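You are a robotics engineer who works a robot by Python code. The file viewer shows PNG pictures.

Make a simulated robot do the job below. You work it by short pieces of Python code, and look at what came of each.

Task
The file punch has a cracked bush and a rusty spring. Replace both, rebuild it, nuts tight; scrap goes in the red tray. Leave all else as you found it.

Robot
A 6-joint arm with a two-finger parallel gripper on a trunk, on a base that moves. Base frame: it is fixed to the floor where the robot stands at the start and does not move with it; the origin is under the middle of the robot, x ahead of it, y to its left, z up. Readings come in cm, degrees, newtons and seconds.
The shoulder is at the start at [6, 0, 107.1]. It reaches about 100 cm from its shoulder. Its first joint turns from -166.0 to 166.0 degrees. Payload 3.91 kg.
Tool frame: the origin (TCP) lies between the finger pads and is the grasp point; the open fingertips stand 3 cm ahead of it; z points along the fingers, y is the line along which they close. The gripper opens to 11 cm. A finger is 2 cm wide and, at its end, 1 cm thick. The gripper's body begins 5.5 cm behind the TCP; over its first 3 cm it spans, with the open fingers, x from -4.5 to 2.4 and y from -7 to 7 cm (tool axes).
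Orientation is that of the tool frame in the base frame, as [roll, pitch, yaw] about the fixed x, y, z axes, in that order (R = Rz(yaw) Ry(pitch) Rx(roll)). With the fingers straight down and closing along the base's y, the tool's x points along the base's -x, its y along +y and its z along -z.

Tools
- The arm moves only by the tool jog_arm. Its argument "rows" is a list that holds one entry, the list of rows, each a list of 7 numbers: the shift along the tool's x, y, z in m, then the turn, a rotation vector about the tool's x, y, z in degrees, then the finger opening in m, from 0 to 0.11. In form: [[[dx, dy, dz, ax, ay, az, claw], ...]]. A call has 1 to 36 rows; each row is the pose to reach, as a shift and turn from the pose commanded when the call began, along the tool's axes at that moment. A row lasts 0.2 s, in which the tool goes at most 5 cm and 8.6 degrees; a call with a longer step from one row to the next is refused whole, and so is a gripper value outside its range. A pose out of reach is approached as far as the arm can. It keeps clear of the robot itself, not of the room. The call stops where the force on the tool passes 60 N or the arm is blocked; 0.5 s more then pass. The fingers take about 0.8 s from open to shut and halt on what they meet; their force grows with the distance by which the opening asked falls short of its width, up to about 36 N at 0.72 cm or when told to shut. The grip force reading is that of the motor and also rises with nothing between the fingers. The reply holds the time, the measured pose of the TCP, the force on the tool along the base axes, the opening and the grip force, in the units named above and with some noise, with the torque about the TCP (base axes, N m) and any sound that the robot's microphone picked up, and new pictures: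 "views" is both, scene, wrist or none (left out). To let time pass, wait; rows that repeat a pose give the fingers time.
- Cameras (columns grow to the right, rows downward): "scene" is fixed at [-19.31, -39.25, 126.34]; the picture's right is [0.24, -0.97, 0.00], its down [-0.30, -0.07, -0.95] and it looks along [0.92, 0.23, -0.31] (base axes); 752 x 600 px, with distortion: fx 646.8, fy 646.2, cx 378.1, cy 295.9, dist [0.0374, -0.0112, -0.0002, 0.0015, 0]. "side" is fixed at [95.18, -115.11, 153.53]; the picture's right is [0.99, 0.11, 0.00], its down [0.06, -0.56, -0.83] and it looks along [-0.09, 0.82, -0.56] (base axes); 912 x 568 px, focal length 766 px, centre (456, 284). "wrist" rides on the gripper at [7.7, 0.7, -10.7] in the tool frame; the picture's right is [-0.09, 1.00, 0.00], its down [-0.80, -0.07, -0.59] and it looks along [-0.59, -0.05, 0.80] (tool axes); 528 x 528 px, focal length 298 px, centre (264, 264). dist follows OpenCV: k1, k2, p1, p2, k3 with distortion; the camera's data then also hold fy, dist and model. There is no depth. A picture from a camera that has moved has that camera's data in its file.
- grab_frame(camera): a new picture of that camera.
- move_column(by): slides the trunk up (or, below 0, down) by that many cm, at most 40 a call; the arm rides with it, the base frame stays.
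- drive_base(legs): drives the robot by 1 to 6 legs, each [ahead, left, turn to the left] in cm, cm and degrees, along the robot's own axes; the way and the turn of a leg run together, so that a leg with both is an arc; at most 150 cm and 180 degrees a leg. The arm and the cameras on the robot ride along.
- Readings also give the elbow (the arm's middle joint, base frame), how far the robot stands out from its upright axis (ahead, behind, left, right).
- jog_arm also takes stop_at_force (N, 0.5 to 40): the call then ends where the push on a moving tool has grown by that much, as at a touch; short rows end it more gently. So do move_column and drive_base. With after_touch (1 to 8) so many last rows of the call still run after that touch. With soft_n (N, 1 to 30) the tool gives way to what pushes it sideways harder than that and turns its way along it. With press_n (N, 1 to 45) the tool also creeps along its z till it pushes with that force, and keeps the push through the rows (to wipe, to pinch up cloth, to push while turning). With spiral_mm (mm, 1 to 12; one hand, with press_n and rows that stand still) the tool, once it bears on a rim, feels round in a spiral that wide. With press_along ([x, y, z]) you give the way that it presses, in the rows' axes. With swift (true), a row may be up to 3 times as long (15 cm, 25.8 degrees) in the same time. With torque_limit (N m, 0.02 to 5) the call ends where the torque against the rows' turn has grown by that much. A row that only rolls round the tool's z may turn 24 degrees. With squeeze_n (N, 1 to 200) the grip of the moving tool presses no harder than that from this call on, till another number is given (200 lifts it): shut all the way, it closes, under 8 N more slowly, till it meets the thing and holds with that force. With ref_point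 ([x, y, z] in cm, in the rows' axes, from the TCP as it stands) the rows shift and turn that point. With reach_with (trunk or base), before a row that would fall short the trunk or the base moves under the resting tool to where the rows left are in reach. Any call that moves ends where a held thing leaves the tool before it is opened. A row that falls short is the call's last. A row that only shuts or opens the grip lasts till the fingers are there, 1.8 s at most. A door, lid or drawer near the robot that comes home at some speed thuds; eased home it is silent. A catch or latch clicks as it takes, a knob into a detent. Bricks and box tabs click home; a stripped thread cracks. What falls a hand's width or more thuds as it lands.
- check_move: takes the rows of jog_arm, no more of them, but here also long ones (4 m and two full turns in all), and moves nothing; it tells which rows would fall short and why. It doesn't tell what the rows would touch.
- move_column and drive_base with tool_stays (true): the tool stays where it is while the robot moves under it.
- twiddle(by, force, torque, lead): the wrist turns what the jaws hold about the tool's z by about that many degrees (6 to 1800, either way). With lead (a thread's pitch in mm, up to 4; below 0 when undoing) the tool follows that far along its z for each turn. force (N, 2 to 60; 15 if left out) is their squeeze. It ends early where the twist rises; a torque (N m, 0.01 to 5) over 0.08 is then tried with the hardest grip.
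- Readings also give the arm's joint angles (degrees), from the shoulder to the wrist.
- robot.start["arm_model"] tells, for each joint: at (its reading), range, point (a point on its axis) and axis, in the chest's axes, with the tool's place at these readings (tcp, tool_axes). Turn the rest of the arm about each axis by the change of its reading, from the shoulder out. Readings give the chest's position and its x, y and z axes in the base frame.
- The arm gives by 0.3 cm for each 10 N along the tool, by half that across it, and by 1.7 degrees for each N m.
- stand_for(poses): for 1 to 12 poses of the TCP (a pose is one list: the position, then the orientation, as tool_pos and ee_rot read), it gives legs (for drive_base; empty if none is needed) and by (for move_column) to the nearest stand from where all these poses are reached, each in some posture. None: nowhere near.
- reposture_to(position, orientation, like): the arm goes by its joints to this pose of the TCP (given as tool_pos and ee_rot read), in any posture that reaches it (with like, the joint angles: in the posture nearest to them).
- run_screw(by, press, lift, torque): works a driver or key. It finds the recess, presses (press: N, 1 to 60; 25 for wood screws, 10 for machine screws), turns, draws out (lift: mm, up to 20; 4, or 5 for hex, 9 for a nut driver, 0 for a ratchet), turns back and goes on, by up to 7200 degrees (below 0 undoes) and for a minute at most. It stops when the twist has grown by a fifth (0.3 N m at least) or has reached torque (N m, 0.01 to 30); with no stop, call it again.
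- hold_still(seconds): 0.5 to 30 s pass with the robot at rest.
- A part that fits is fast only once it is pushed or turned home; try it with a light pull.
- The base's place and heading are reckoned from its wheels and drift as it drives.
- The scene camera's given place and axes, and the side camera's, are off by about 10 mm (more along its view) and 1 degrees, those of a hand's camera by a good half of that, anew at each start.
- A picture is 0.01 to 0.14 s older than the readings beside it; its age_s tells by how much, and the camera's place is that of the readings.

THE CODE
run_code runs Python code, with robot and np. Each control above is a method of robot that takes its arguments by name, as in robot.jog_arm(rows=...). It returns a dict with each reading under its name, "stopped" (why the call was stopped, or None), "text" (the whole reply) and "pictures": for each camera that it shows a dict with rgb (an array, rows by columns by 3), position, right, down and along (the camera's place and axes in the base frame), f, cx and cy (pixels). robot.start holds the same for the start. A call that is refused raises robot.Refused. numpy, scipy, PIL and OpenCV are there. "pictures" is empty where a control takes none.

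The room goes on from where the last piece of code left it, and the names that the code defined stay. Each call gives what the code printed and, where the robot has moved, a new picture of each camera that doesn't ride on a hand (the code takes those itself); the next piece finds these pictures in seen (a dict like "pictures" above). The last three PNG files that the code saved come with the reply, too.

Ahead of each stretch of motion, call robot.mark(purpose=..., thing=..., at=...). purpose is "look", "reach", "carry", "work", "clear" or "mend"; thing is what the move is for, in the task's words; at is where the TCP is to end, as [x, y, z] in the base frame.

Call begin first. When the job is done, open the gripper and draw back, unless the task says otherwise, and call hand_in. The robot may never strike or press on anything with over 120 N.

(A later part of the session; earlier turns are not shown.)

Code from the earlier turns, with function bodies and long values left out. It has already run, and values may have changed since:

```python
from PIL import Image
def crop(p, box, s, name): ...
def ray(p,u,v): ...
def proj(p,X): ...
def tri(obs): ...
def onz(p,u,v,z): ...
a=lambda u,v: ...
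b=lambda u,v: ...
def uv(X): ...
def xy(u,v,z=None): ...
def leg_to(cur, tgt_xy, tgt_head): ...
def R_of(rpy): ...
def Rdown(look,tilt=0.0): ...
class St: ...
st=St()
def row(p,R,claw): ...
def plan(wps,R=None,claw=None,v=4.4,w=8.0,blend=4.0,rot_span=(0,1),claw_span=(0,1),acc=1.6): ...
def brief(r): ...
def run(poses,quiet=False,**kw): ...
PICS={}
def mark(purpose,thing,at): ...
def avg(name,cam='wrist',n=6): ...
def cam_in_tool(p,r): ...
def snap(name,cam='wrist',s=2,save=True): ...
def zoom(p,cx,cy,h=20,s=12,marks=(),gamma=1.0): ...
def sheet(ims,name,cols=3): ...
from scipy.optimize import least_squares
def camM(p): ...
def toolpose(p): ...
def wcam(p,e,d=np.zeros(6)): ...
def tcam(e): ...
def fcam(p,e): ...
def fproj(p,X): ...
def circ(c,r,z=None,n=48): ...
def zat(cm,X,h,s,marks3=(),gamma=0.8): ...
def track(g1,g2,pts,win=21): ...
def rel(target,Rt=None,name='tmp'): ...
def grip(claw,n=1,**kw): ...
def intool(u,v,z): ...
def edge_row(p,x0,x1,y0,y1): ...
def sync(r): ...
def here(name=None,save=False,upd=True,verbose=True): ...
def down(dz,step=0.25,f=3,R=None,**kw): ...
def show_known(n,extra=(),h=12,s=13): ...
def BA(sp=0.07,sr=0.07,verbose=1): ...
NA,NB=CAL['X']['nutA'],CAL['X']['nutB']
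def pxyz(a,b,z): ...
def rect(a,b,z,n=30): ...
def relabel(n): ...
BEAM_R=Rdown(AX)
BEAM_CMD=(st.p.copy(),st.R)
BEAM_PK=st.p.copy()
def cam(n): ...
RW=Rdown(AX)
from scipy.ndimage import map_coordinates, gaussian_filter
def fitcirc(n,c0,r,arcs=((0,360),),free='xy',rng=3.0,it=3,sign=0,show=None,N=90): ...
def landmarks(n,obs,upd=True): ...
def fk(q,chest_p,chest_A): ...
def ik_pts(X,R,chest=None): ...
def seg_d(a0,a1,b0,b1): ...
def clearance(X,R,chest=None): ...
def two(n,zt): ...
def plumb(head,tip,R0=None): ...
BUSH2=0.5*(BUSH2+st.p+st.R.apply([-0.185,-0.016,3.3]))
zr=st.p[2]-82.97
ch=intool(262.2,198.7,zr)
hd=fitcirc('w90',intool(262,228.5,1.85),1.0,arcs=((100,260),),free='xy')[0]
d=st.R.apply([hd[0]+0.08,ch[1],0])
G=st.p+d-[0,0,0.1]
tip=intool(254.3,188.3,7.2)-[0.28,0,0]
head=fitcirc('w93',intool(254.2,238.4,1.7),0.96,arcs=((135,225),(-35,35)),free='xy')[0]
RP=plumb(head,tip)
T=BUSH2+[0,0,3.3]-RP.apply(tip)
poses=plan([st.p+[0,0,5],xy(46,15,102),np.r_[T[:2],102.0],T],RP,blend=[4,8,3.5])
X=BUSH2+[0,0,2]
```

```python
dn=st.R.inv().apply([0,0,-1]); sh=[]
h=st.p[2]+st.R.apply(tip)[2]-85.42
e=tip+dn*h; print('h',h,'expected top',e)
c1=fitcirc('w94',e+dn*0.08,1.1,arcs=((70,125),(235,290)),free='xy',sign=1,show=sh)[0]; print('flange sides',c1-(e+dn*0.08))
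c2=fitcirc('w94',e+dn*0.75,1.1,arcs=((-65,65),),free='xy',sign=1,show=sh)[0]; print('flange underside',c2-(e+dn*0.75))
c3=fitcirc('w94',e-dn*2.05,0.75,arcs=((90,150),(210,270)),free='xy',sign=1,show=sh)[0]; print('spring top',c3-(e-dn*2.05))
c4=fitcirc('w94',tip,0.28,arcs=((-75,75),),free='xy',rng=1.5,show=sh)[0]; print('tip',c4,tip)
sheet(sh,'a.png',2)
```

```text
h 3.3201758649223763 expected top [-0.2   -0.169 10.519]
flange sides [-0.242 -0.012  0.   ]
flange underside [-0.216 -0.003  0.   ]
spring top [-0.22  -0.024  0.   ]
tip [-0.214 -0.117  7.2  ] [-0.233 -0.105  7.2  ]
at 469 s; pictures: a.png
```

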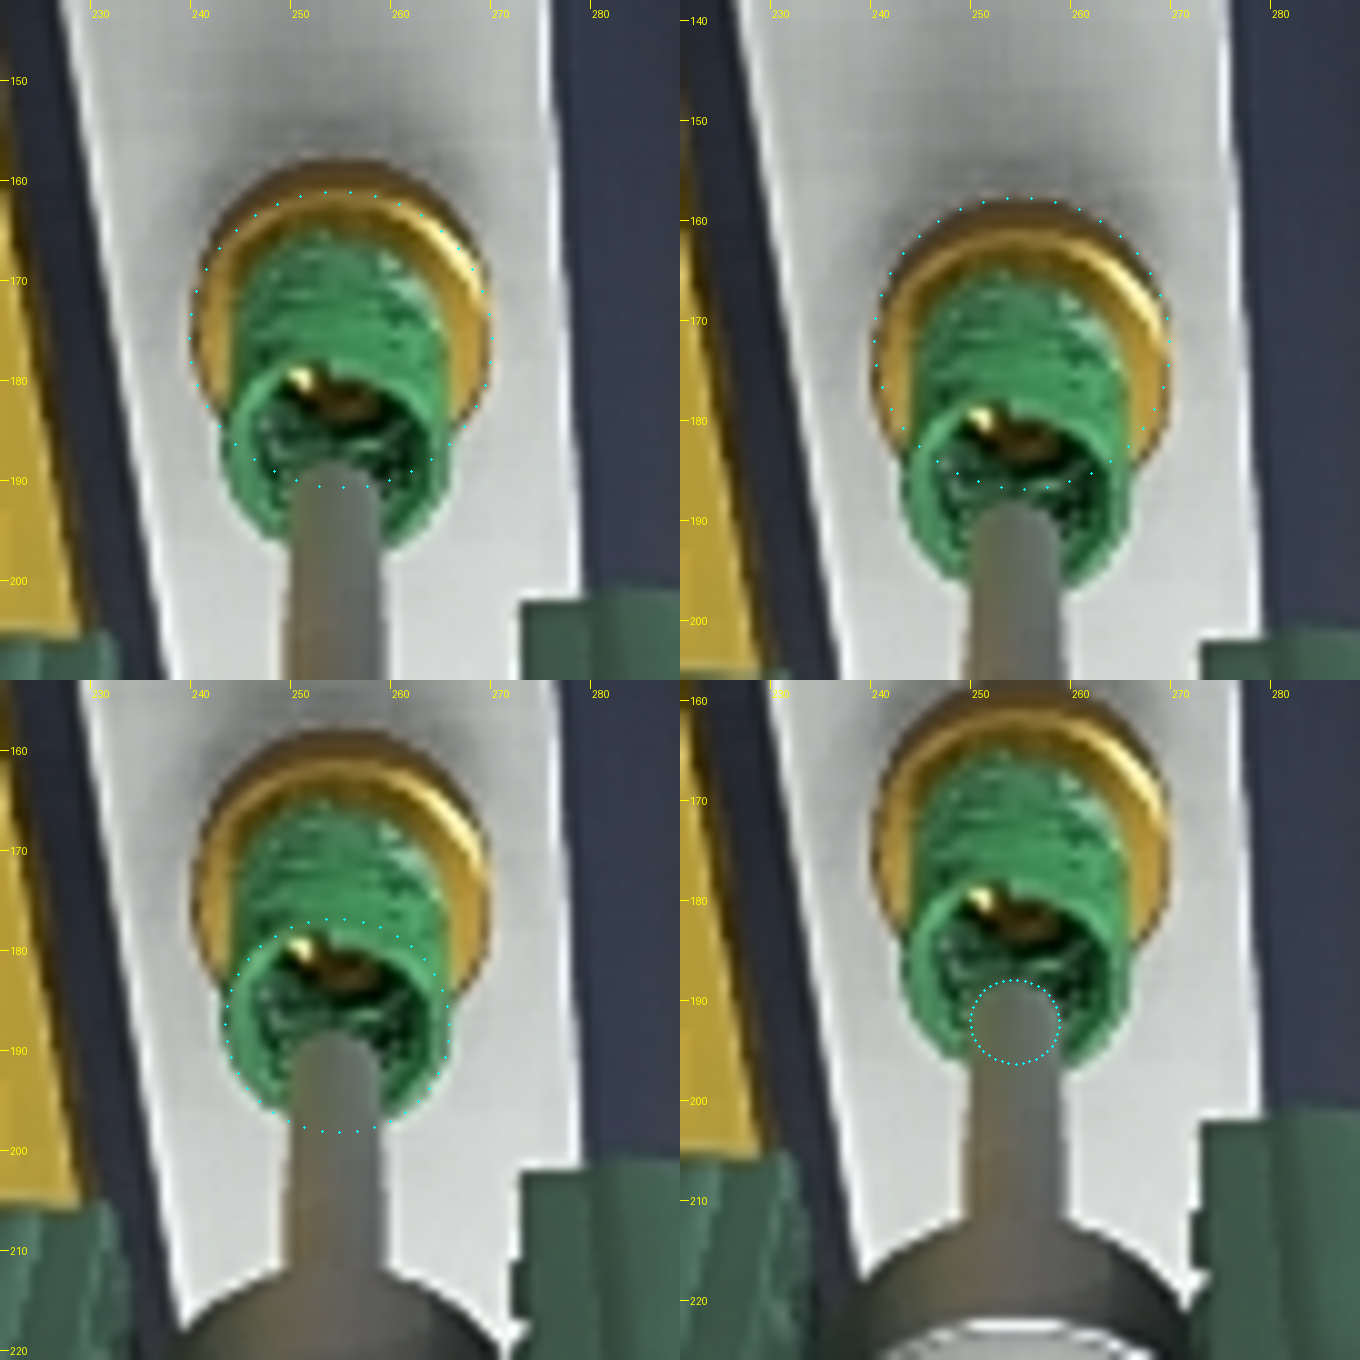

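```python
d=st.R.apply([-0.18,0.01,0]); d[2]=0; p0=st.p+d; RP=st.R
zs=[0.4,0.85,1.3,1.75,2.2,2.6,2.9,3.15,3.4,3.7,4.1,4.5,4.9,5.2,5.45,5.65,5.85,6.0]
r=run([(p0-[0,0,dz],RP,0) for dz in zs],stop_at_force=3)
here('w95'); avg('w95',n=4)
avg('Sx','scene',6); avg('Dx','side',6)
X=BUSH2+[0,0,2]
sheet([zoom(PICS[n],255,215,42,8,gamma=0.8) for n in ('w95','w55')]+[zat(cam('Sx'),X,28,12),zat(cam('Dx'),X,28,12)],'a.png',2)
```

```text
t 472.7 uvz [22.558 16.24  90.3  ] rot [179.0, 0.5, 146.1] F [-0.9, -0.1, 0.9] M [-0.05, 0.04, -0.03] open 1.85 grip 18.1 stop: stopped in row 18: the force on the tool changed by as much as was asked; the commanded pose now lies on the row's line, as far along as the tool got {"joints allow a turn about the tool's z of": [280.0, -50.0], 'stops so far': 1, 'stopped in row 18': "the force on the tool changed by as much as was asked; the commanded pose now lies on the row's line, as far along as the tool got"}
pic [22.513 16.34  90.443] read [22.558 16.24  90.3  ] cmd [22.558 16.24  90.3  ] rot err [ 0.07  -0.019 -0.114]
at 473 s; pictures: scene, side, a.png
```

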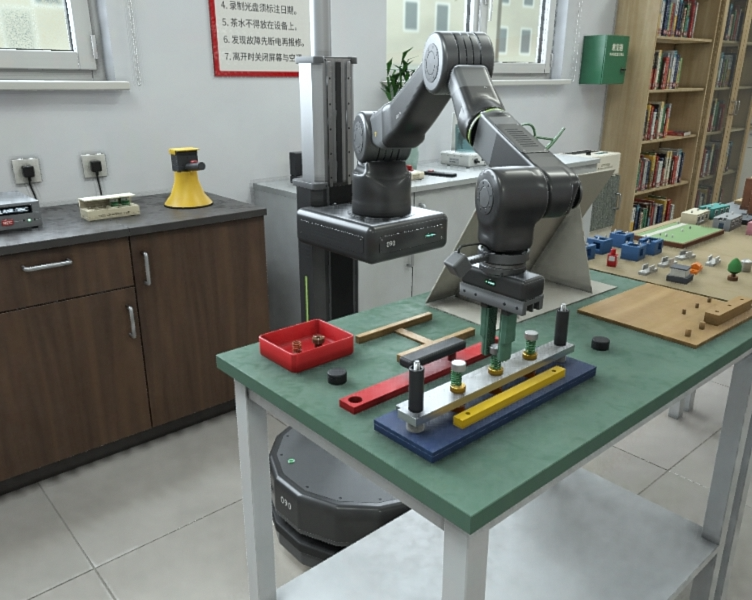

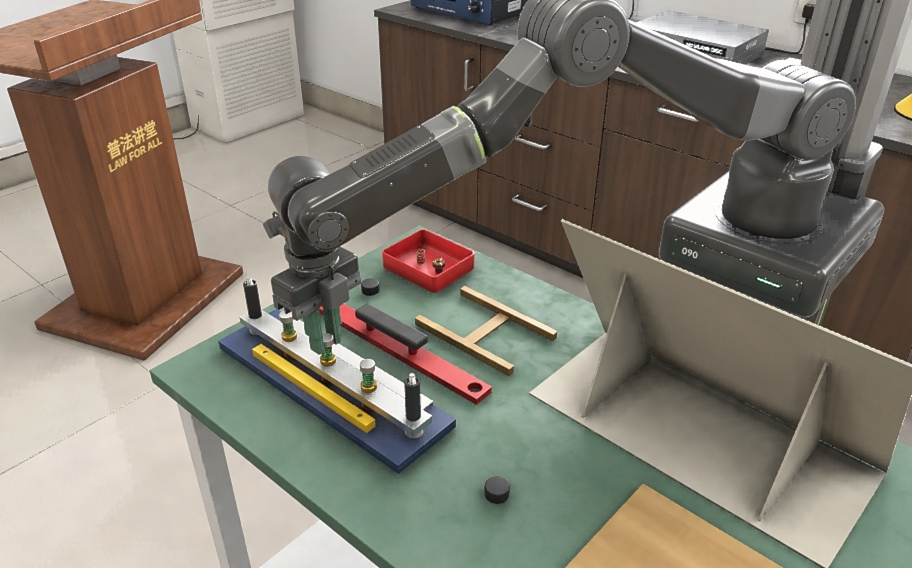

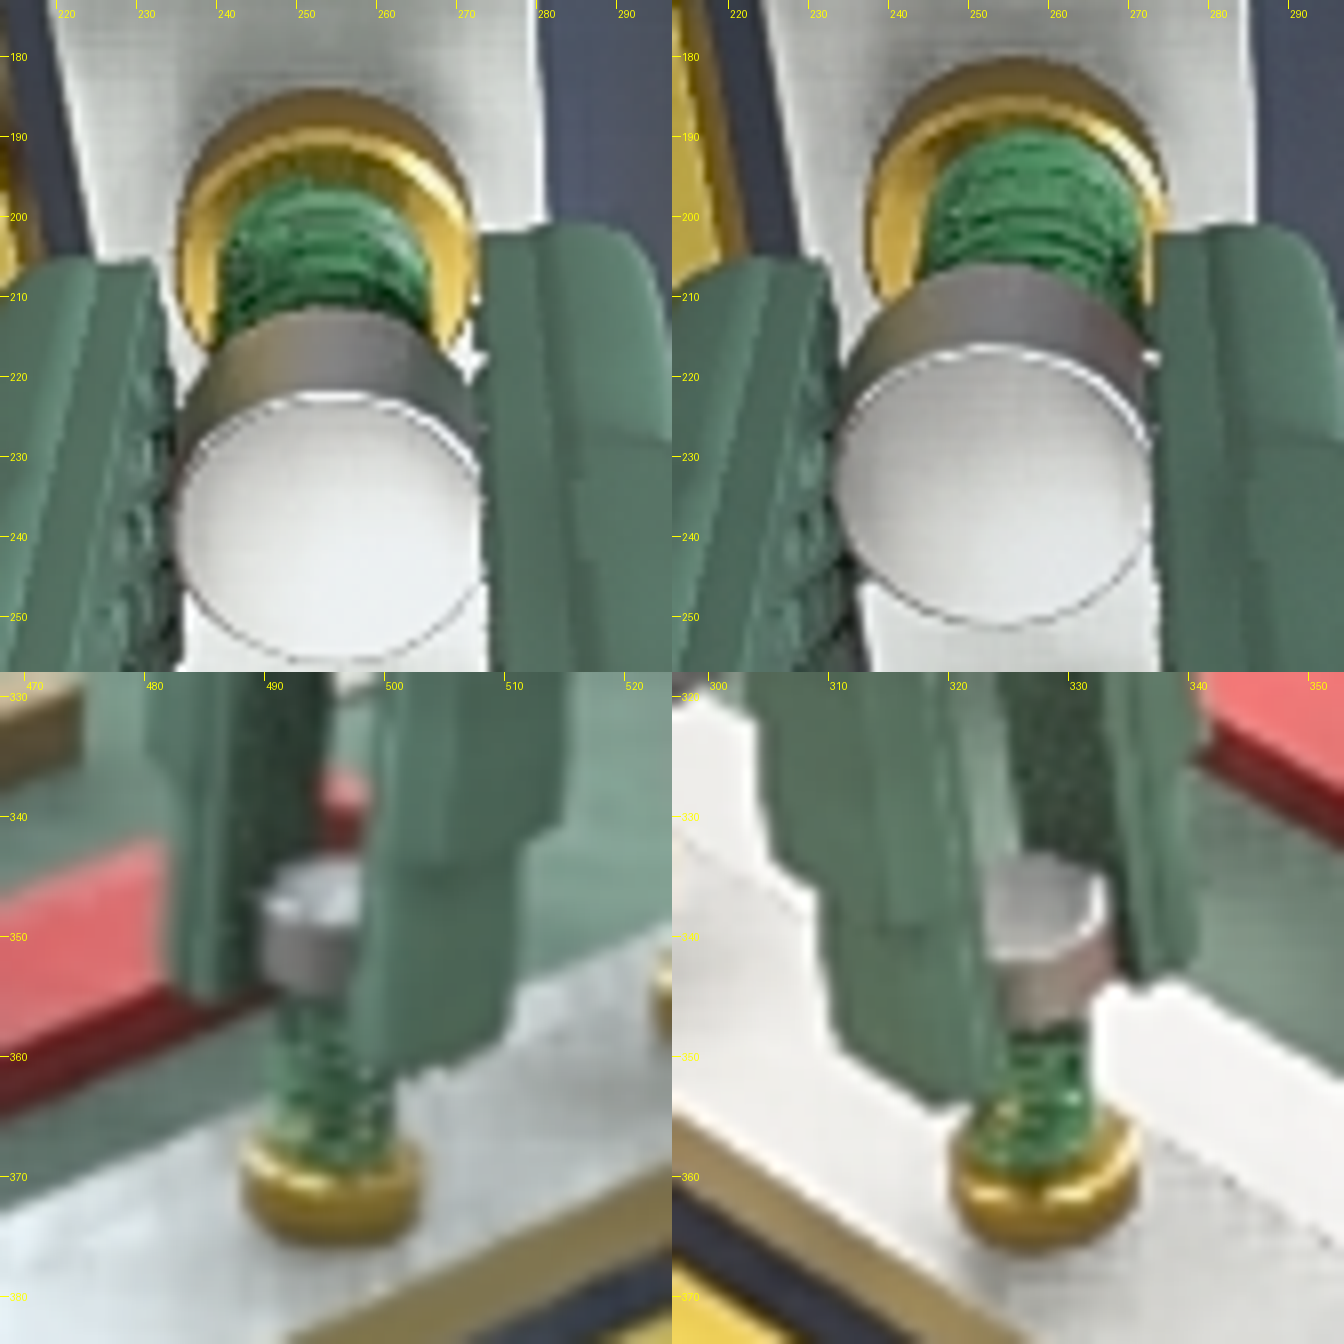

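```python
mark('clear','pin',st.p+[0,0,4])
r=run([(st.p,st.R,c) for c in (2.4,3.2,4.4)])
here('w96')
for n in ['w%d'%k for k in range(22,31)]:
    print(n,uv(toolpose(PICS[n])[0]).round(2))
print(uv(BEAM_PK),uv(BEAM_CMD),(RW.inv()*BEAM_R).as_rotvec(degrees=True))
sheet([Image.fromarray(PICS[n]['rgb']) for n in ('w96','w23','w24','w25','w26','w27','w28')],'a.png',3)
avg('Sx','scene',6); avg('Dx','side',6)
X=BUSH2+[0,0,2]
sheet([zat(cam('Sx'),X,60,7),zat(cam('Dx'),X,60,7)],'b.png',2)
```

```text
t 474.5 uvz [22.689 16.245 90.35 ] rot [178.8, 0.7, 146.1] F [0.0, 0.3, -0.6] M [0.02, -0.01, 0.03] open 4.34 grip 0.1 stop: None {'mean force': [-0.44, -0.04, 0.36], "joints allow a turn about the tool's z of": [280.0, -50.0], 'stops so far': 1}
pic [22.798 16.221 90.244] read [22.689 16.245 90.35 ] cmd [22.547 16.265 90.336] rot err [-0.022 -0.165  0.039]
w22 [22.71 16.31 98.39]
w23 [22.88 16.31 94.04]
w24 [22.85 16.3  94.07]
w25 [22.79 16.16 98.33]
w26 [22.4  28.51 86.2 ]
w27 [22.55 28.56 85.23]
w28 [22.57 28.53 85.13]
w29 [14.35 16.18 93.73]
w30 [14.52 15.99 90.65]
Traceback (most recent call last):
  File "code108", line 6, in <module>
    print(uv(BEAM_PK),uv(BEAM_CMD),(RW.inv()*BEAM_R).as_rotvec(degrees=True))
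                      ~~^^^^^^^^^^
  File "code3", line 3, in uv
    def uv(X): X=np.array(X); return np.array([(X[:2]-C0)@U,(X[:2]-C0)@V,*X[2:]])
                 ~~~~~~~~^^^
ValueError: setting an array element with a sequence. The requested array has an inhomogeneous shape after 1 dimensions. The detected shape was (2,) + inhomogeneous part.
at 475 s; pictures: scene, side
```

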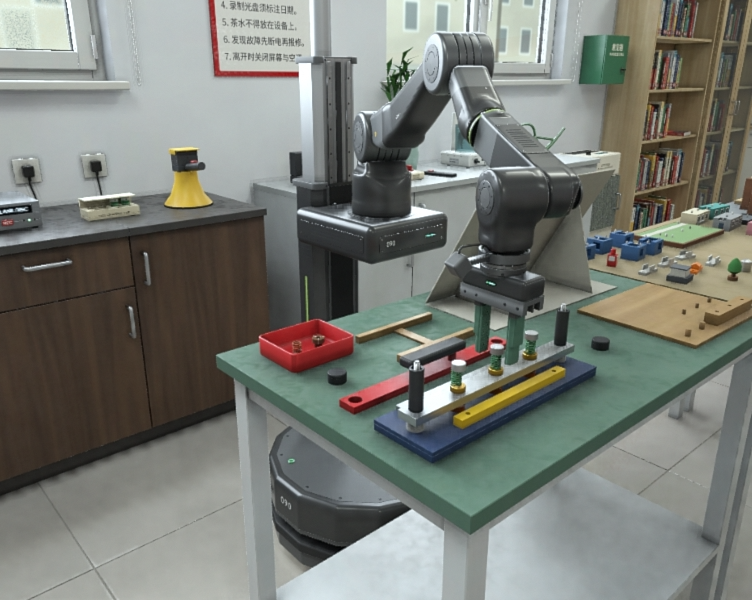

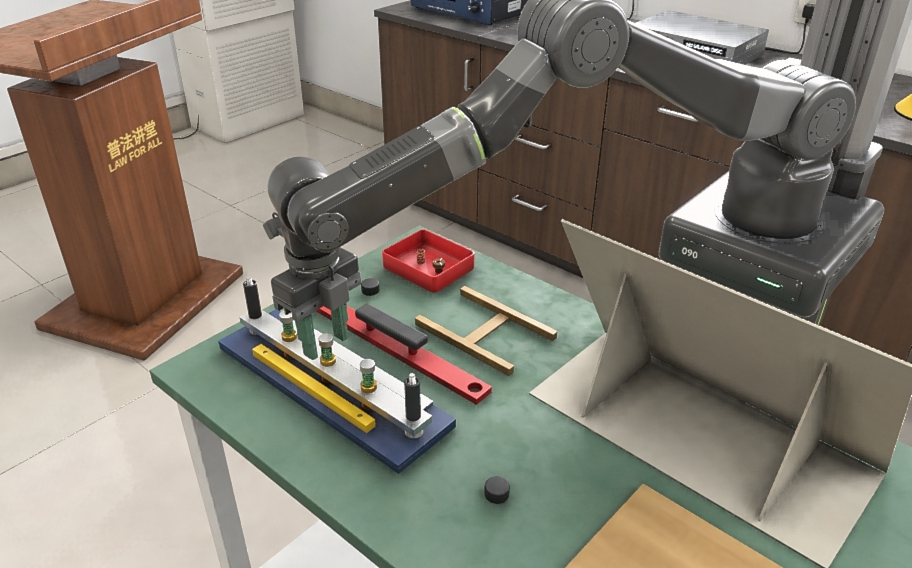

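```python
print(BEAM_PK,BEAM_CMD,BEAM_R)
sheet([Image.fromarray(PICS[n]['rgb']) for n in ('w96','w22','w24','w25','w27','w28')],'a.png',3)
avg('Sx','scene',6); avg('Dx','side',6)
X=BUSH2+[0,0,2]
sheet([zat(cam('Sx'),X,60,7),zat(cam('Dx'),X,60,7)],'b.png',2)
```

```text
[ 76.324 -24.281  85.155] (array([ 69.491, -34.579,  94.013]), Rotation.from_matrix(array([[-0.833,  0.554, -0.001],
                            [ 0.554,  0.833,  0.   ],
                            [ 0.001, -0.   , -1.   ]]))) Rotation.from_matrix(array([[-0.834,  0.552,  0.   ],
                            [ 0.552,  0.834,  0.   ],
                            [ 0.   ,  0.   , -1.   ]]))
at 475 s; pictures: a.png, b.png
```

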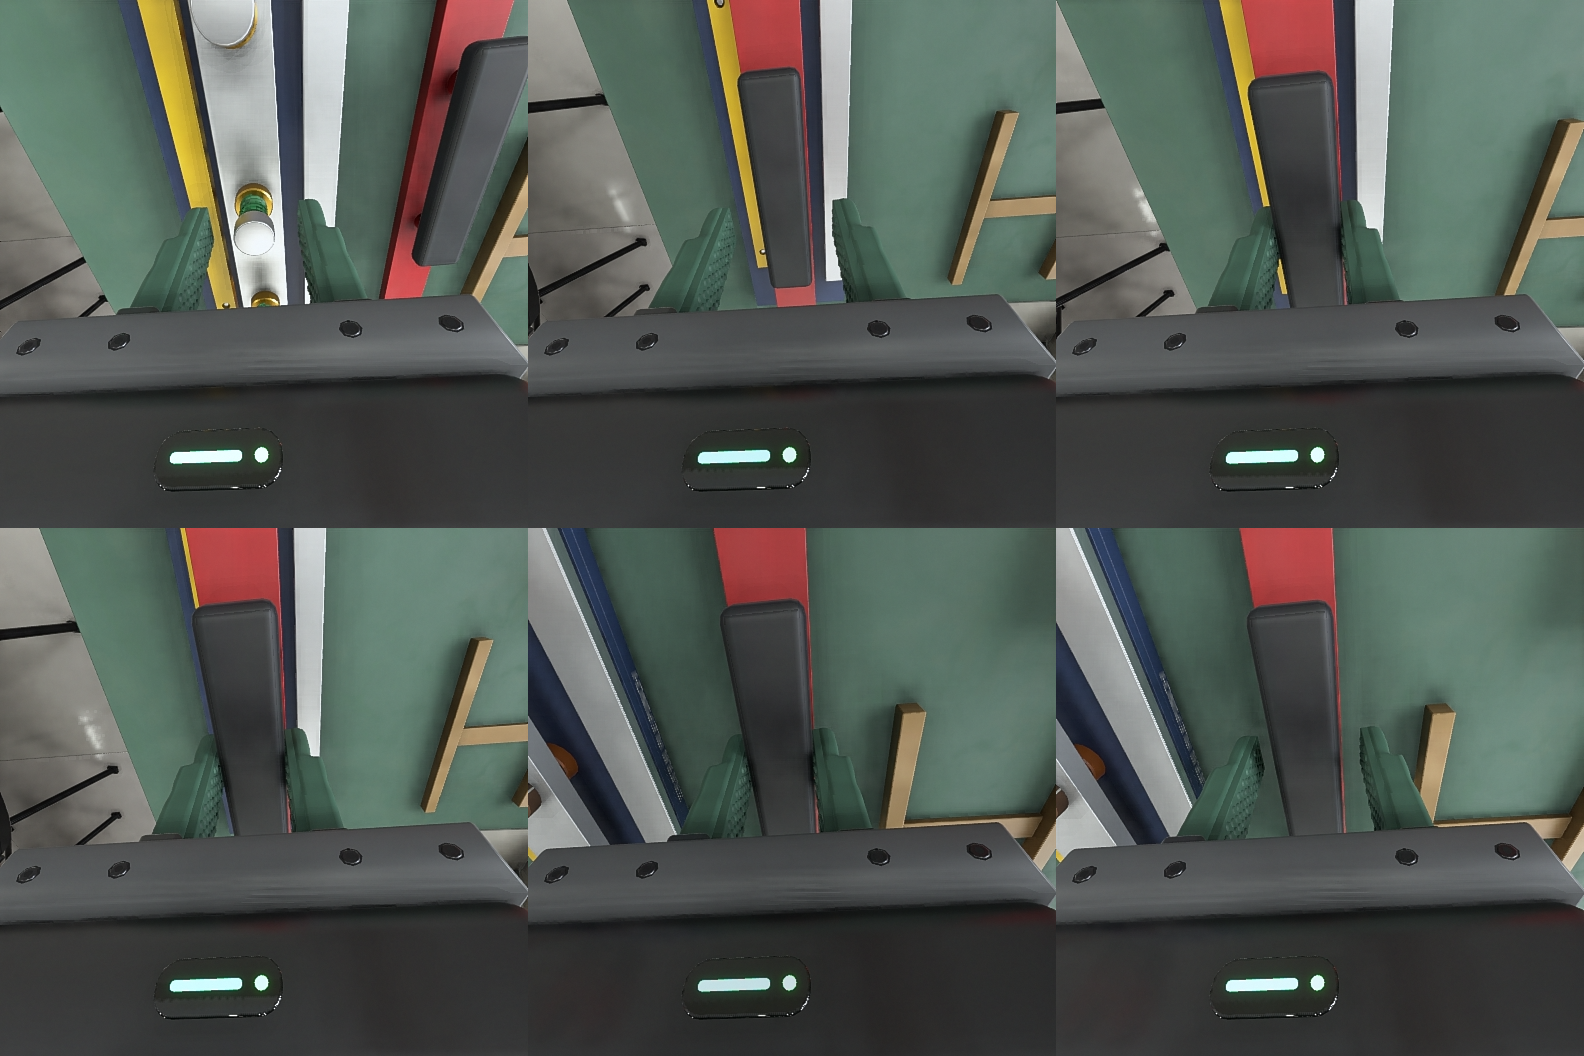

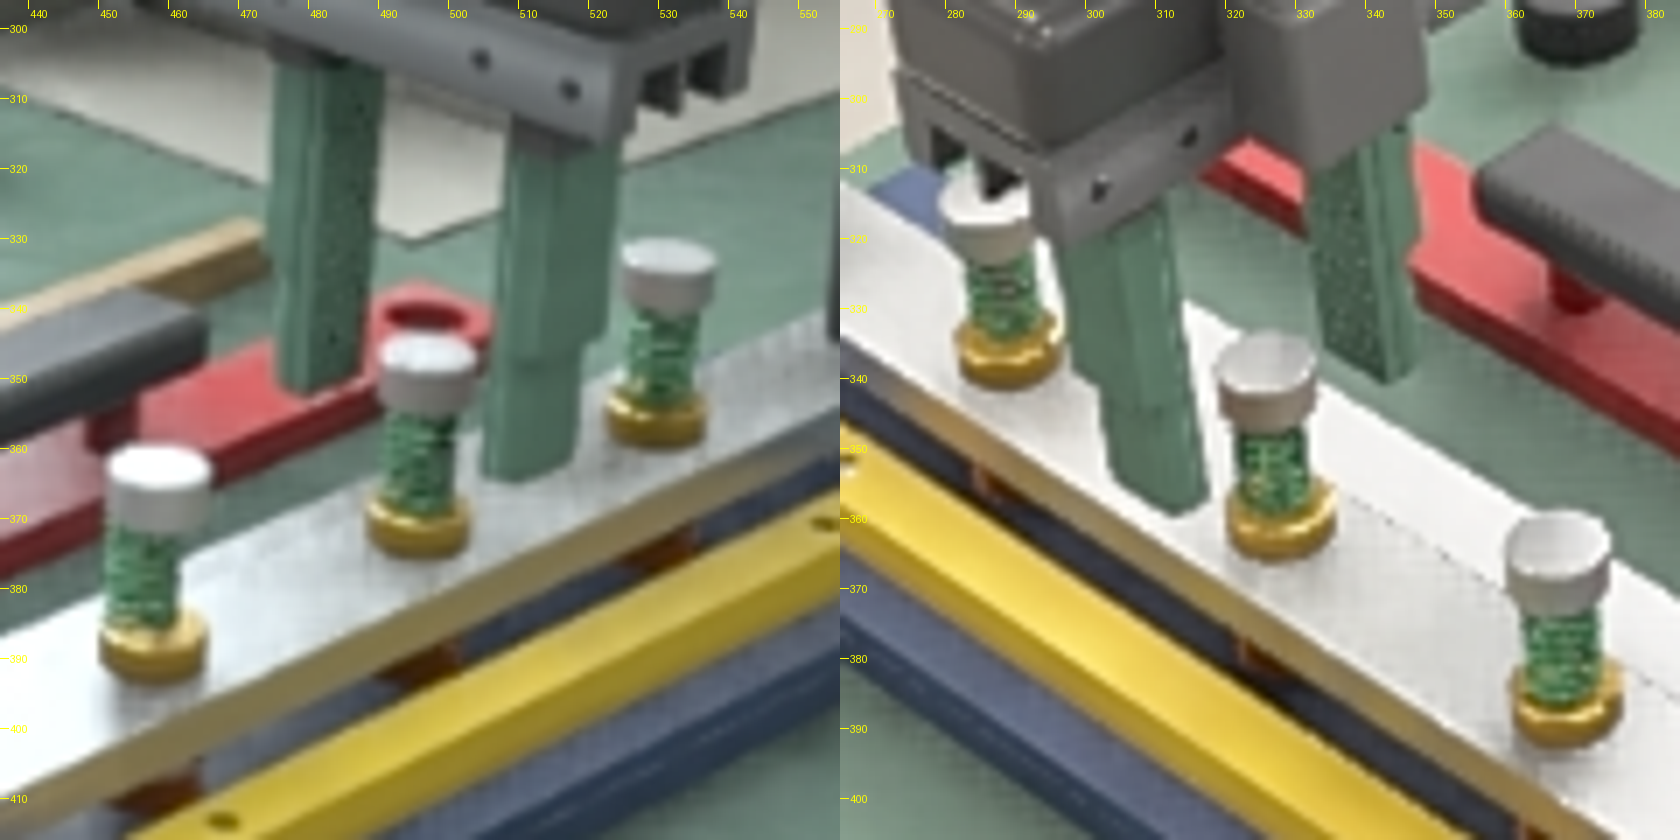

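```python
G=np.array(BEAM_PK)
poses=plan([st.p+[0,0,3.6],G+[0,0,8.6],G],RW,claw=5.0,blend=[2.2,4],v=3.6)
print([tuple(map(float,uv(q[0]).round(1))) for q in poses])
mark('reach','beam',G)
r=run(poses)
here('w97'); avg('w97',n=4)
sheet([zoom(PICS[n],245,150,95,5,gamma=0.8) for n in ('w97','w28')],'a.png',2)
```

```text
[(22.6, 16.3, 91.1), (22.6, 16.6, 93.1), (22.6, 19.6, 93.9), (22.6, 23.0, 93.8), (22.5, 26.3, 93.6), (22.5, 28.5, 91.3), (22.5, 28.7, 88.0), (22.5, 28.7, 85.9), (22.5, 28.7, 85.2)]
t 476.9 uvz [22.478 28.585 85.13 ] rot [179.9, -0.1, 146.6] F [0.2, -0.2, -0.3] M [-0.01, 0.01, -0.02] open 4.98 grip 0.1 stop: None {"joints allow a turn about the tool's z of": [290.0, -50.0], 'stops so far': 1}
pic [22.536 28.595 85.252] read [22.478 28.585 85.13 ] cmd [22.534 28.67  85.155] rot err [0.024 0.149 0.079]
at 477 s; pictures: scene, side, a.png
```

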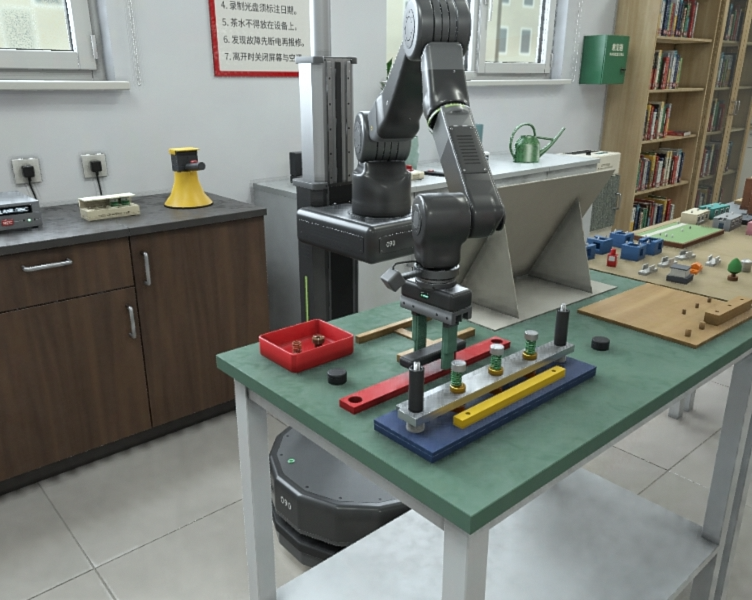

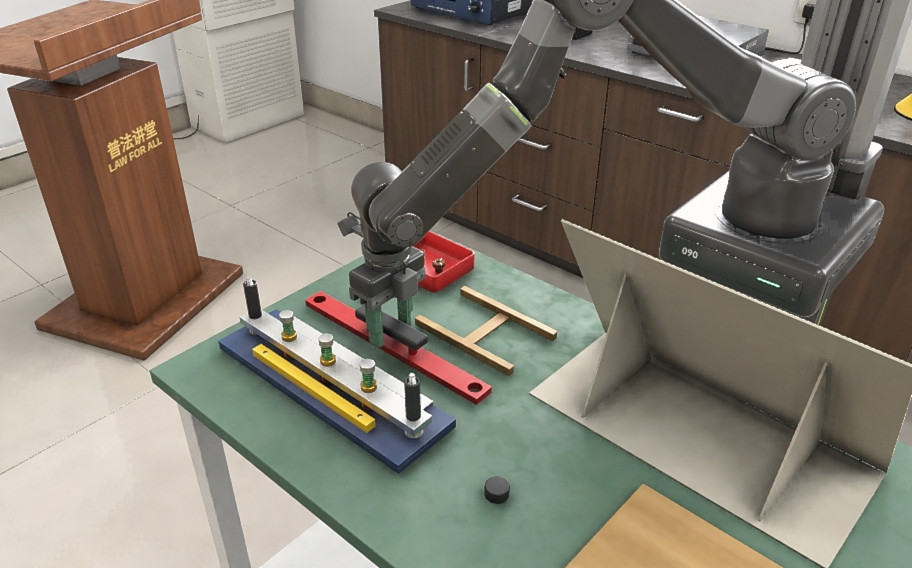

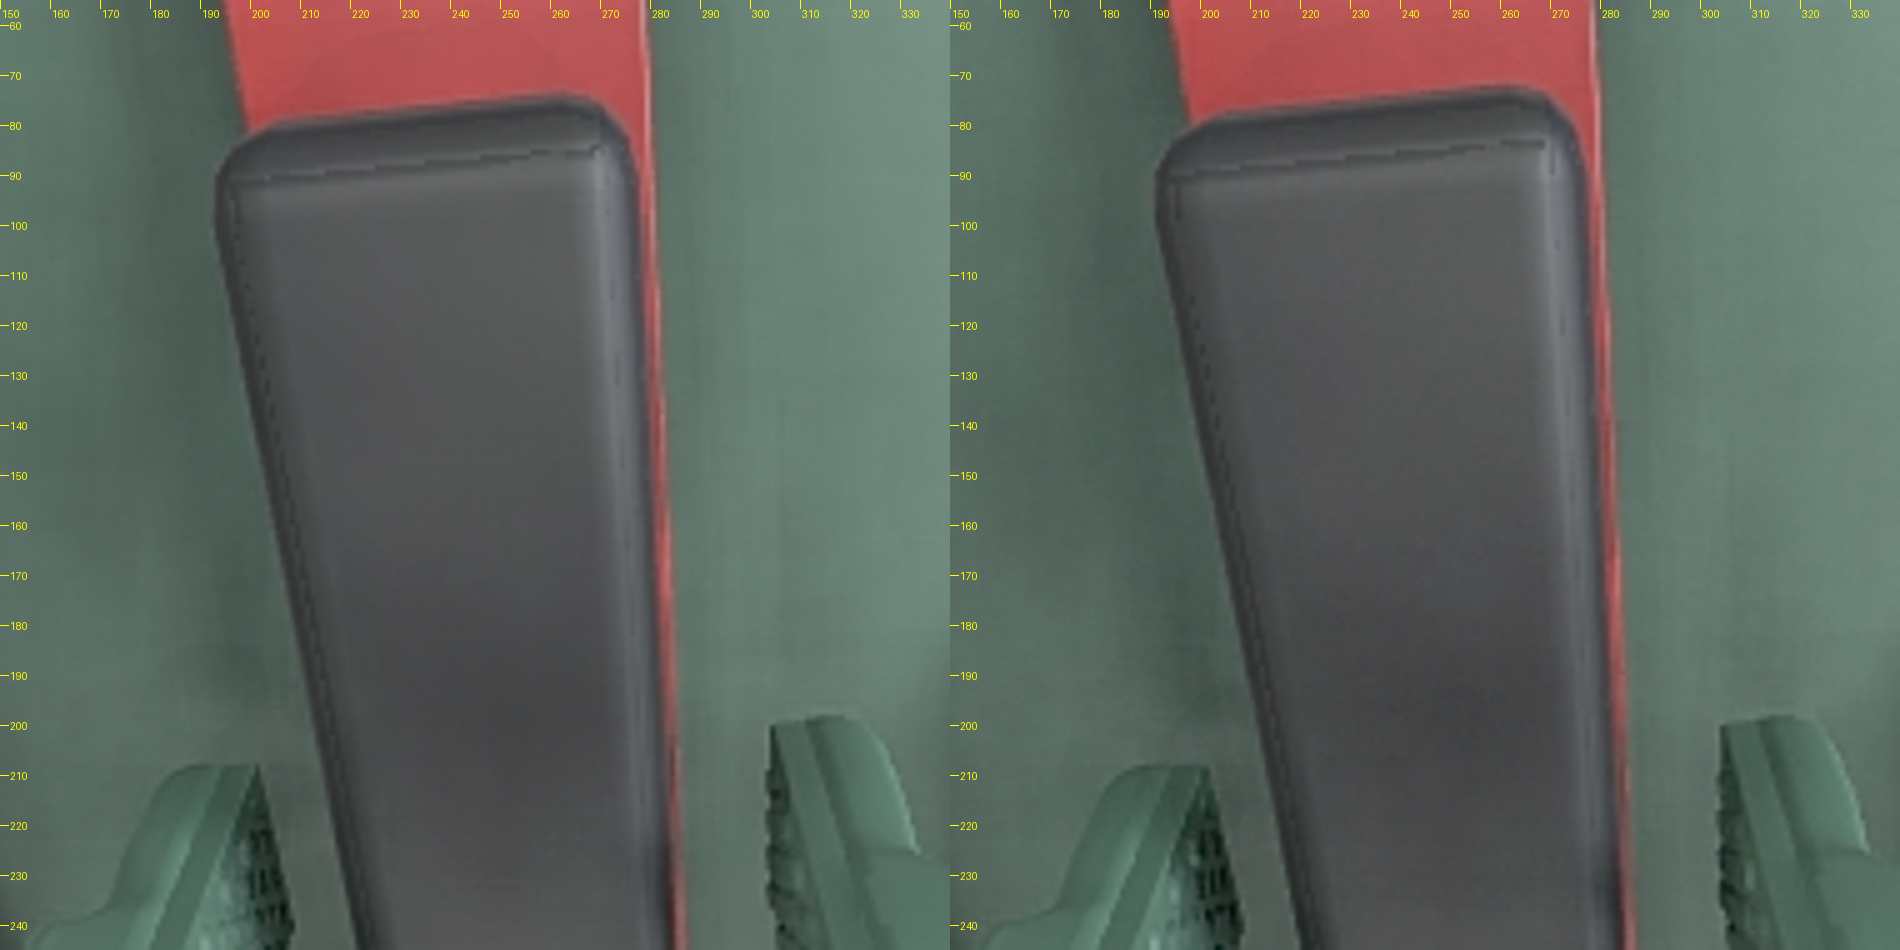

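```python
r=grip(0,squeeze_n=200)
here('w98',upd=False)
BC=BEAM_CMD[0]-RW.apply([-0.05,0,0])
T=np.r_[BC[:2],97.6]
poses=plan([np.r_[st.p[:2],99.0],np.r_[T[:2],99.0],T],RW,blend=[5,1.3],v=3.2,acc=1.0)
print([tuple(map(float,uv(q[0]).round(1))) for q in poses])
mark('carry','beam',BC)
r=run(poses)
here('w99'); avg('w99',n=4)
avg('Sx','scene',8); avg('Dx','side',8)
XA=np.r_[NA[:2],91.7]; XB=np.r_[NB[:2],91.7]
sheet([zat(cam('Sx'),XA,24,14),zat(cam('Sx'),XB,24,14),zat(cam('Dx'),XA,24,14),zat(cam('Dx'),XB,24,14)],'a.png',2)
sheet([Image.fromarray(PICS[n]['rgb'][:330]).resize((950,594),Image.LANCZOS) for n in ('w99','w25')],'b.png',2)
```

```text
t 478.0 uvz [22.492 28.582 85.13 ] rot [179.8, -0.1, 146.6] F [-1.0, -1.4, 0.3] M [-0.01, -0.04, 0.01] open 2.98 grip 36.2 stop: None {'mean force': [-0.2, -0.18, 0.26], "joints allow a turn about the tool's z of": [290.0, -50.0], 'stops so far': 1}
pic [22.442 28.574 85.25 ] read [22.492 28.582 85.13 ] cmd [22.527 28.65  85.164] rot err [ 0.228 -0.129  0.125]
[(22.5, 28.6, 85.7), (22.5, 28.6, 87.3), (22.5, 28.6, 89.8), (22.5, 28.6, 93.0), (22.5, 28.3, 96.1), (22.6, 26.3, 98.5), (22.6, 23.2, 99.0), (22.6, 20.0, 99.0), (22.7, 17.5, 99.0), (22.7, 16.4, 98.1), (22.7, 16.3, 97.6)]
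t 480.6 uvz [22.683 16.411 97.6  ] rot [179.9, -0.1, 146.6] F [0.3, -0.4, -4.7] M [0.02, -0.01, 0.02] open 2.98 grip 35.8 stop: None {"joints allow a turn about the tool's z of": [280.0, -50.0], 'stops so far': 1}
pic [22.667 16.403 97.772] read [22.683 16.411 97.6  ] cmd [22.701 16.312 97.6  ] rot err [ 0.114 -0.109  0.085]
at 481 s; pictures: scene, side, a.png, b.png
```

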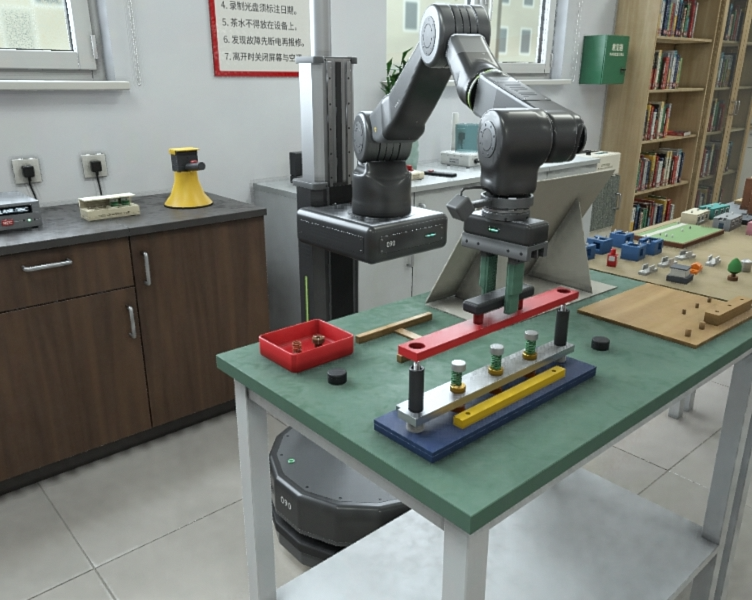

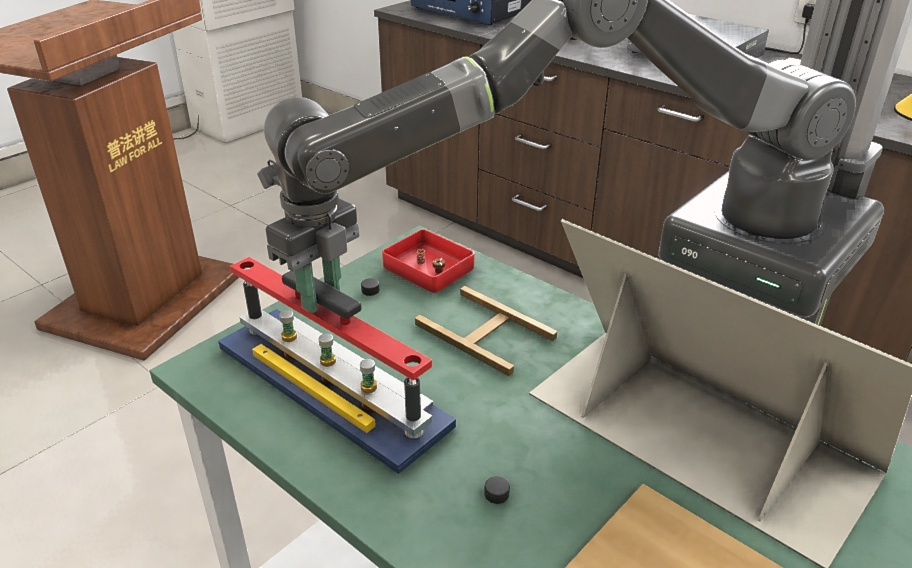

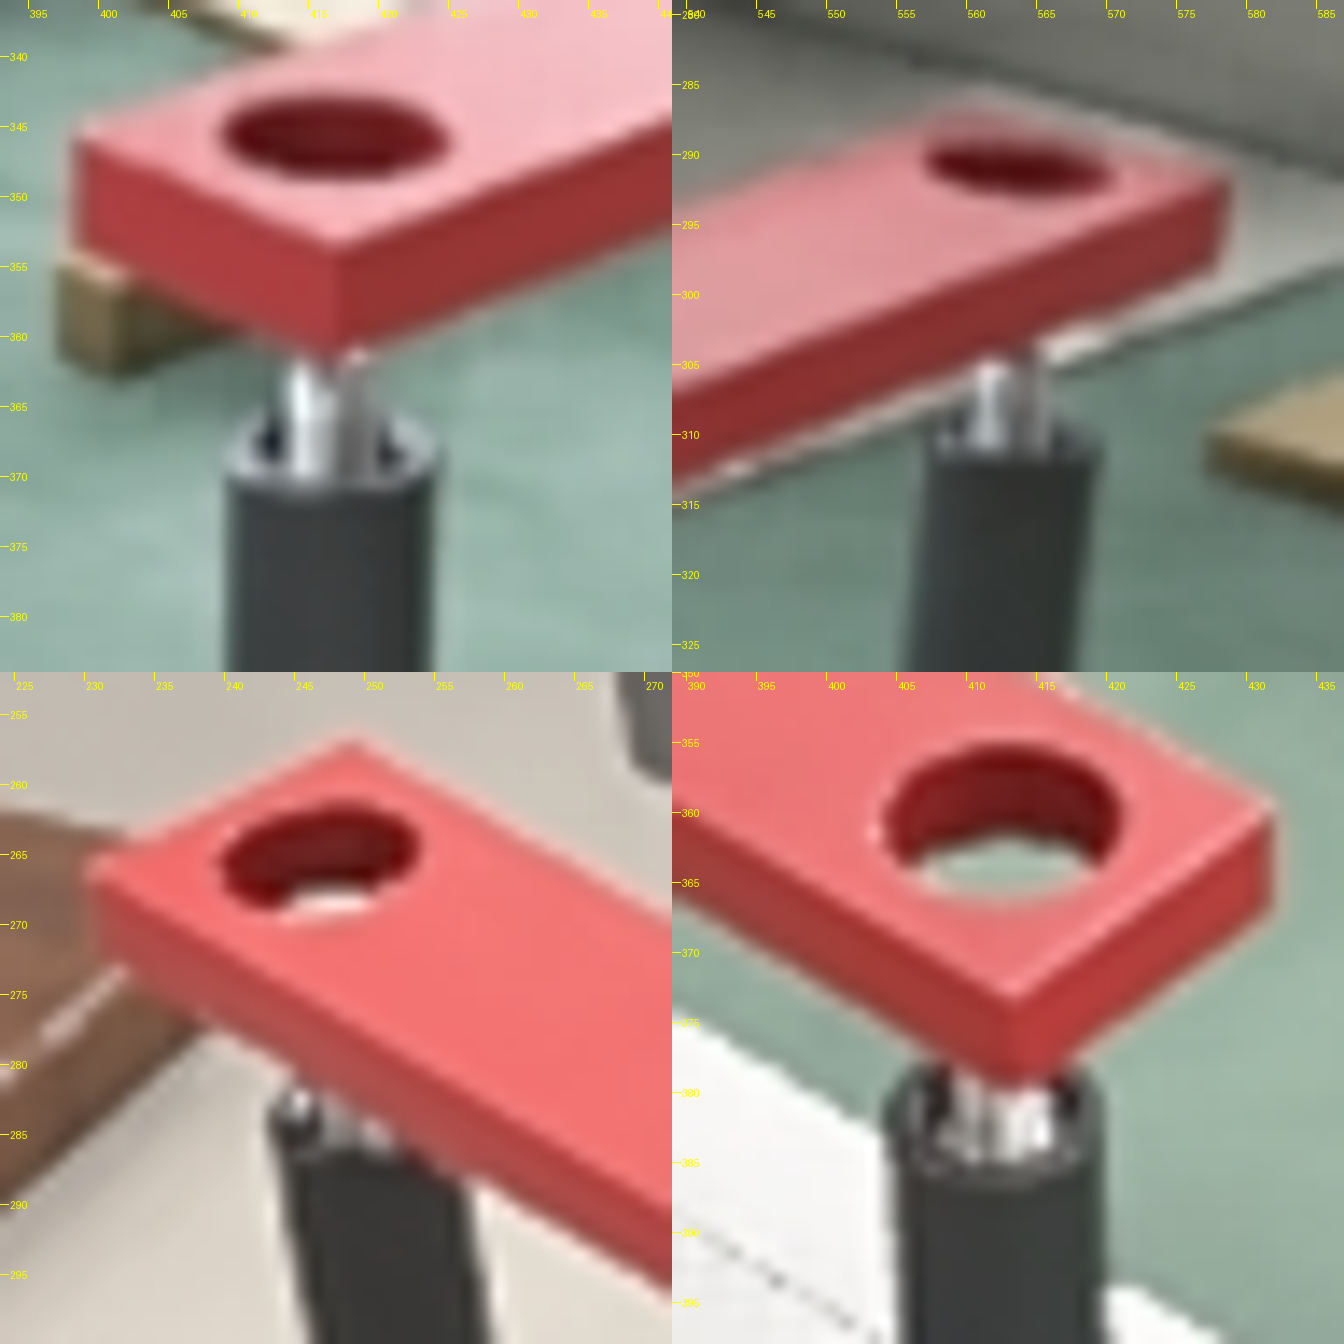

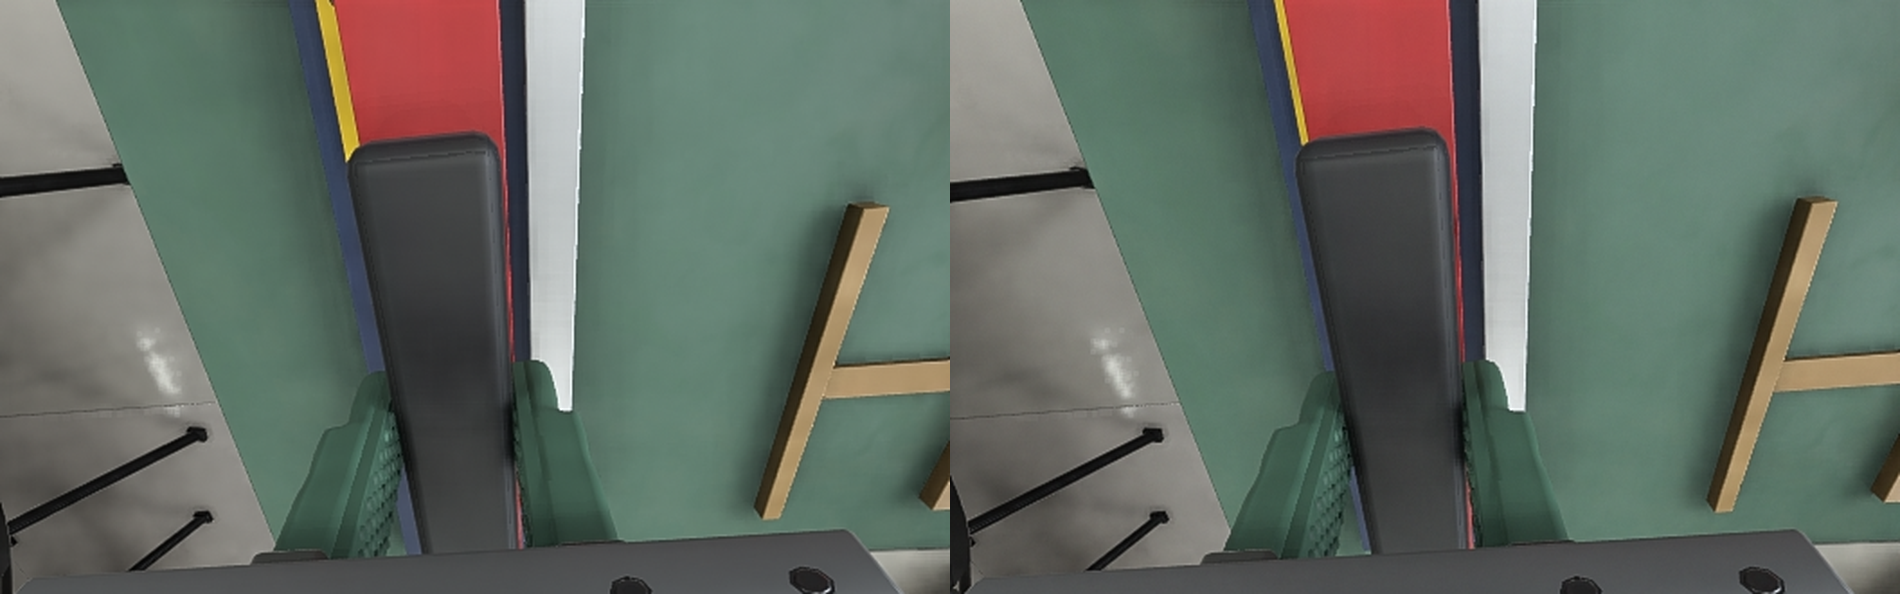

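```python
def fitw(name,c0,r,arcs=((0,360),),free='xy',rng=2.0,sign=0,show=None,N=72,it=3,h=24,s=14):
    """level circle in the base frame, fitted in the fixed cameras named; angle 0 = toward that camera"""
    names=[name] if isinstance(name,str) else name
    par=dict(x=c0[0],y=c0[1],z=c0[2],r=r); D=[]
    for n in names:
        cm=cam(n); v=np.array(cm['position'])-c0; a0=np.arctan2(v[1],v[0])
        D.append((cm,gaussian_filter(PICS[n]['rgb'].astype(float),(0.4,0.4,0)),a0+np.radians(np.concatenate([np.arange(a,b,360/N) for a,b in arcs]))))
    def pts(cm,q,t,dr=0): return fproj(cm,np.stack([q['x']+(q['r']+dr)*np.cos(t),q['y']+(q['r']+dr)*np.sin(t),q['z']+0*t],1))
    for k in range(it):
        O=[]
        for cm,img,t in D:
            P_=pts(cm,par,t); T_=pts(cm,par,t+0.01)-pts(cm,par,t-0.01); Nn=np.stack([T_[:,1],-T_[:,0]],1); Nn/=np.linalg.norm(Nn,axis=1)[:,None]
            Nn*=np.sign(((pts(cm,par,t,0.05)-P_)*Nn).sum(1))[:,None]
            rr=rng if k==0 else min(rng,1.0); s_=np.arange(-rr-0.5,rr+0.51,0.1); Q=P_[:,None]+s_[None,:,None]*Nn[:,None]
            val=np.stack([map_coordinates(img[...,ch],[Q[...,1]-0.5,Q[...,0]-0.5],order=3,mode='nearest') for ch in range(3)],-1)
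            d=val[:,10:]-val[:,:-10]; g=np.linalg.norm(d,axis=2) if sign==0 else sign*d.mean(2)
            O.append((cm,t,P_+s_[5:-5][g.argmax(1)][:,None]*Nn,Nn))
        def res(x):
            q=dict(par); q.update(zip(free,x)); return np.concatenate([((pts(cm,q,t)-E)*Nn).sum(1) for cm,t,E,Nn in O])
        so=least_squares(res,[par[f] for f in free],loss='cauchy',f_scale=0.3); par.update(zip(free,so.x))
    if show is not None:
        for cm,_,_ in D:
            q=pts(cm,par,np.linspace(0,2*np.pi,30)); show.append(zoom(cm,*q.mean(0),h,s,[q]))
    return np.array([par['x'],par['y'],par['z']]),round(par['r'],3),round(float(np.median(np.abs(so.fun))),2)
S_,D_=cam('Sx'),cam('Dx')
obs=dict(hA=((416.9,345.8),(246.8,265.3)),hB=((563.7,291.1),(412.5,360.9)),sA=((416.7,368.0),(249.8,283.3)),sB=((563.2,309.8),(411.9,381.3)))
P3={k:tri([(S_,a),(D_,b)]) for k,(a,b) in obs.items()}
for k,v in P3.items(): print(k,uv(v[0]),v[1])
sh=[]
for k in ('hA','hB'):
    f=fitw(['Sx','Dx'],P3[k][0],1.05,free='xyzr',sign=1,show=sh,h=16,s=14); print(k,uv(f[0]),f[1:]); P3[k+'f']=f
# sleeve axes from their silhouettes
def edge_mid(name,row,c0,hw):
    g=PICS[name]['rgb'][row].astype(float).mean(1); xs=np.arange(c0-hw-3,c0+hw+3,0.05); v=map_coordinates(g,[xs-0.5],order=3); d=np.gradient(v)
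    l=xs[xs<c0-hw+3][d[xs<c0-hw+3].argmin()]; r_=xs[xs>c0+hw-3][d[xs>c0+hw-3].argmax()]; return (l+r_)/2,r_-l
for k,specs in dict(A=(('Sx',(373,376,380),416.6,7.5),('Dx',(291,294,297),251.5,6.3)),B=(('Sx',(314,317,320),562.4,6),('Dx',(388,390,392),412.3,7.3))).items():
    M=[];b=[]
    for n,rows_,c0,hw in specs:
        for rw in rows_:
            m,w_=edge_mid(n,rw,c0,hw); o,d=ray(cam(n),m,rw+0.5); nn=np.array([-d[1],d[0]]); nn/=np.linalg.norm(nn); M.append(nn); b.append(nn@o[:2]); print(k,n,rw,round(m,2),round(w_,1),end=' | ')
    x=np.linalg.lstsq(np.array(M),np.array(b),rcond=None)[0]; P3['ax'+k]=x; print('\nsleeve axis',k,uv(x),' sleeve-hole',uv(x)-uv(P3['h'+k+'f'][0])[:2])
sheet(sh,'a.png',4)
```

```text
hA [ 6.263 16.053 93.608] [0.0, 0.0]
hB [39.165 16.728 93.643] [0.0, 0.0]
sA [ 6.301 16.019 90.515] [0.01, 0.01]
sB [39.192 16.488 90.547] [0.01, 0.01]
hA [ 6.262 16.055 93.607] (np.float64(1.013), 0.1)
hB [39.143 16.773 93.646] (np.float64(1.029), 0.11)
A Sx 373 416.58 15.0 | A Sx 376 416.55 14.9 | A Sx 380 416.5 14.9 | A Dx 291 251.03 13.8 | A Dx 294 251.83 13.6 | A Dx 297 252.15 13.5 | 
sleeve axis A [ 6.288 16.007]  sleeve-hole [ 0.026 -0.048]
B Sx 314 563.02 12.0 | B Sx 317 562.6 12.7 | B Sx 320 562.32 12.4 | B Dx 388 412.3 15.3 | B Dx 390 412.45 15.0 | B Dx 392 412.53 15.1 | 
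sleeve axis B [39.236 16.479]  sleeve-hole [ 0.093 -0.293]
at 481 s; pictures: a.png
```

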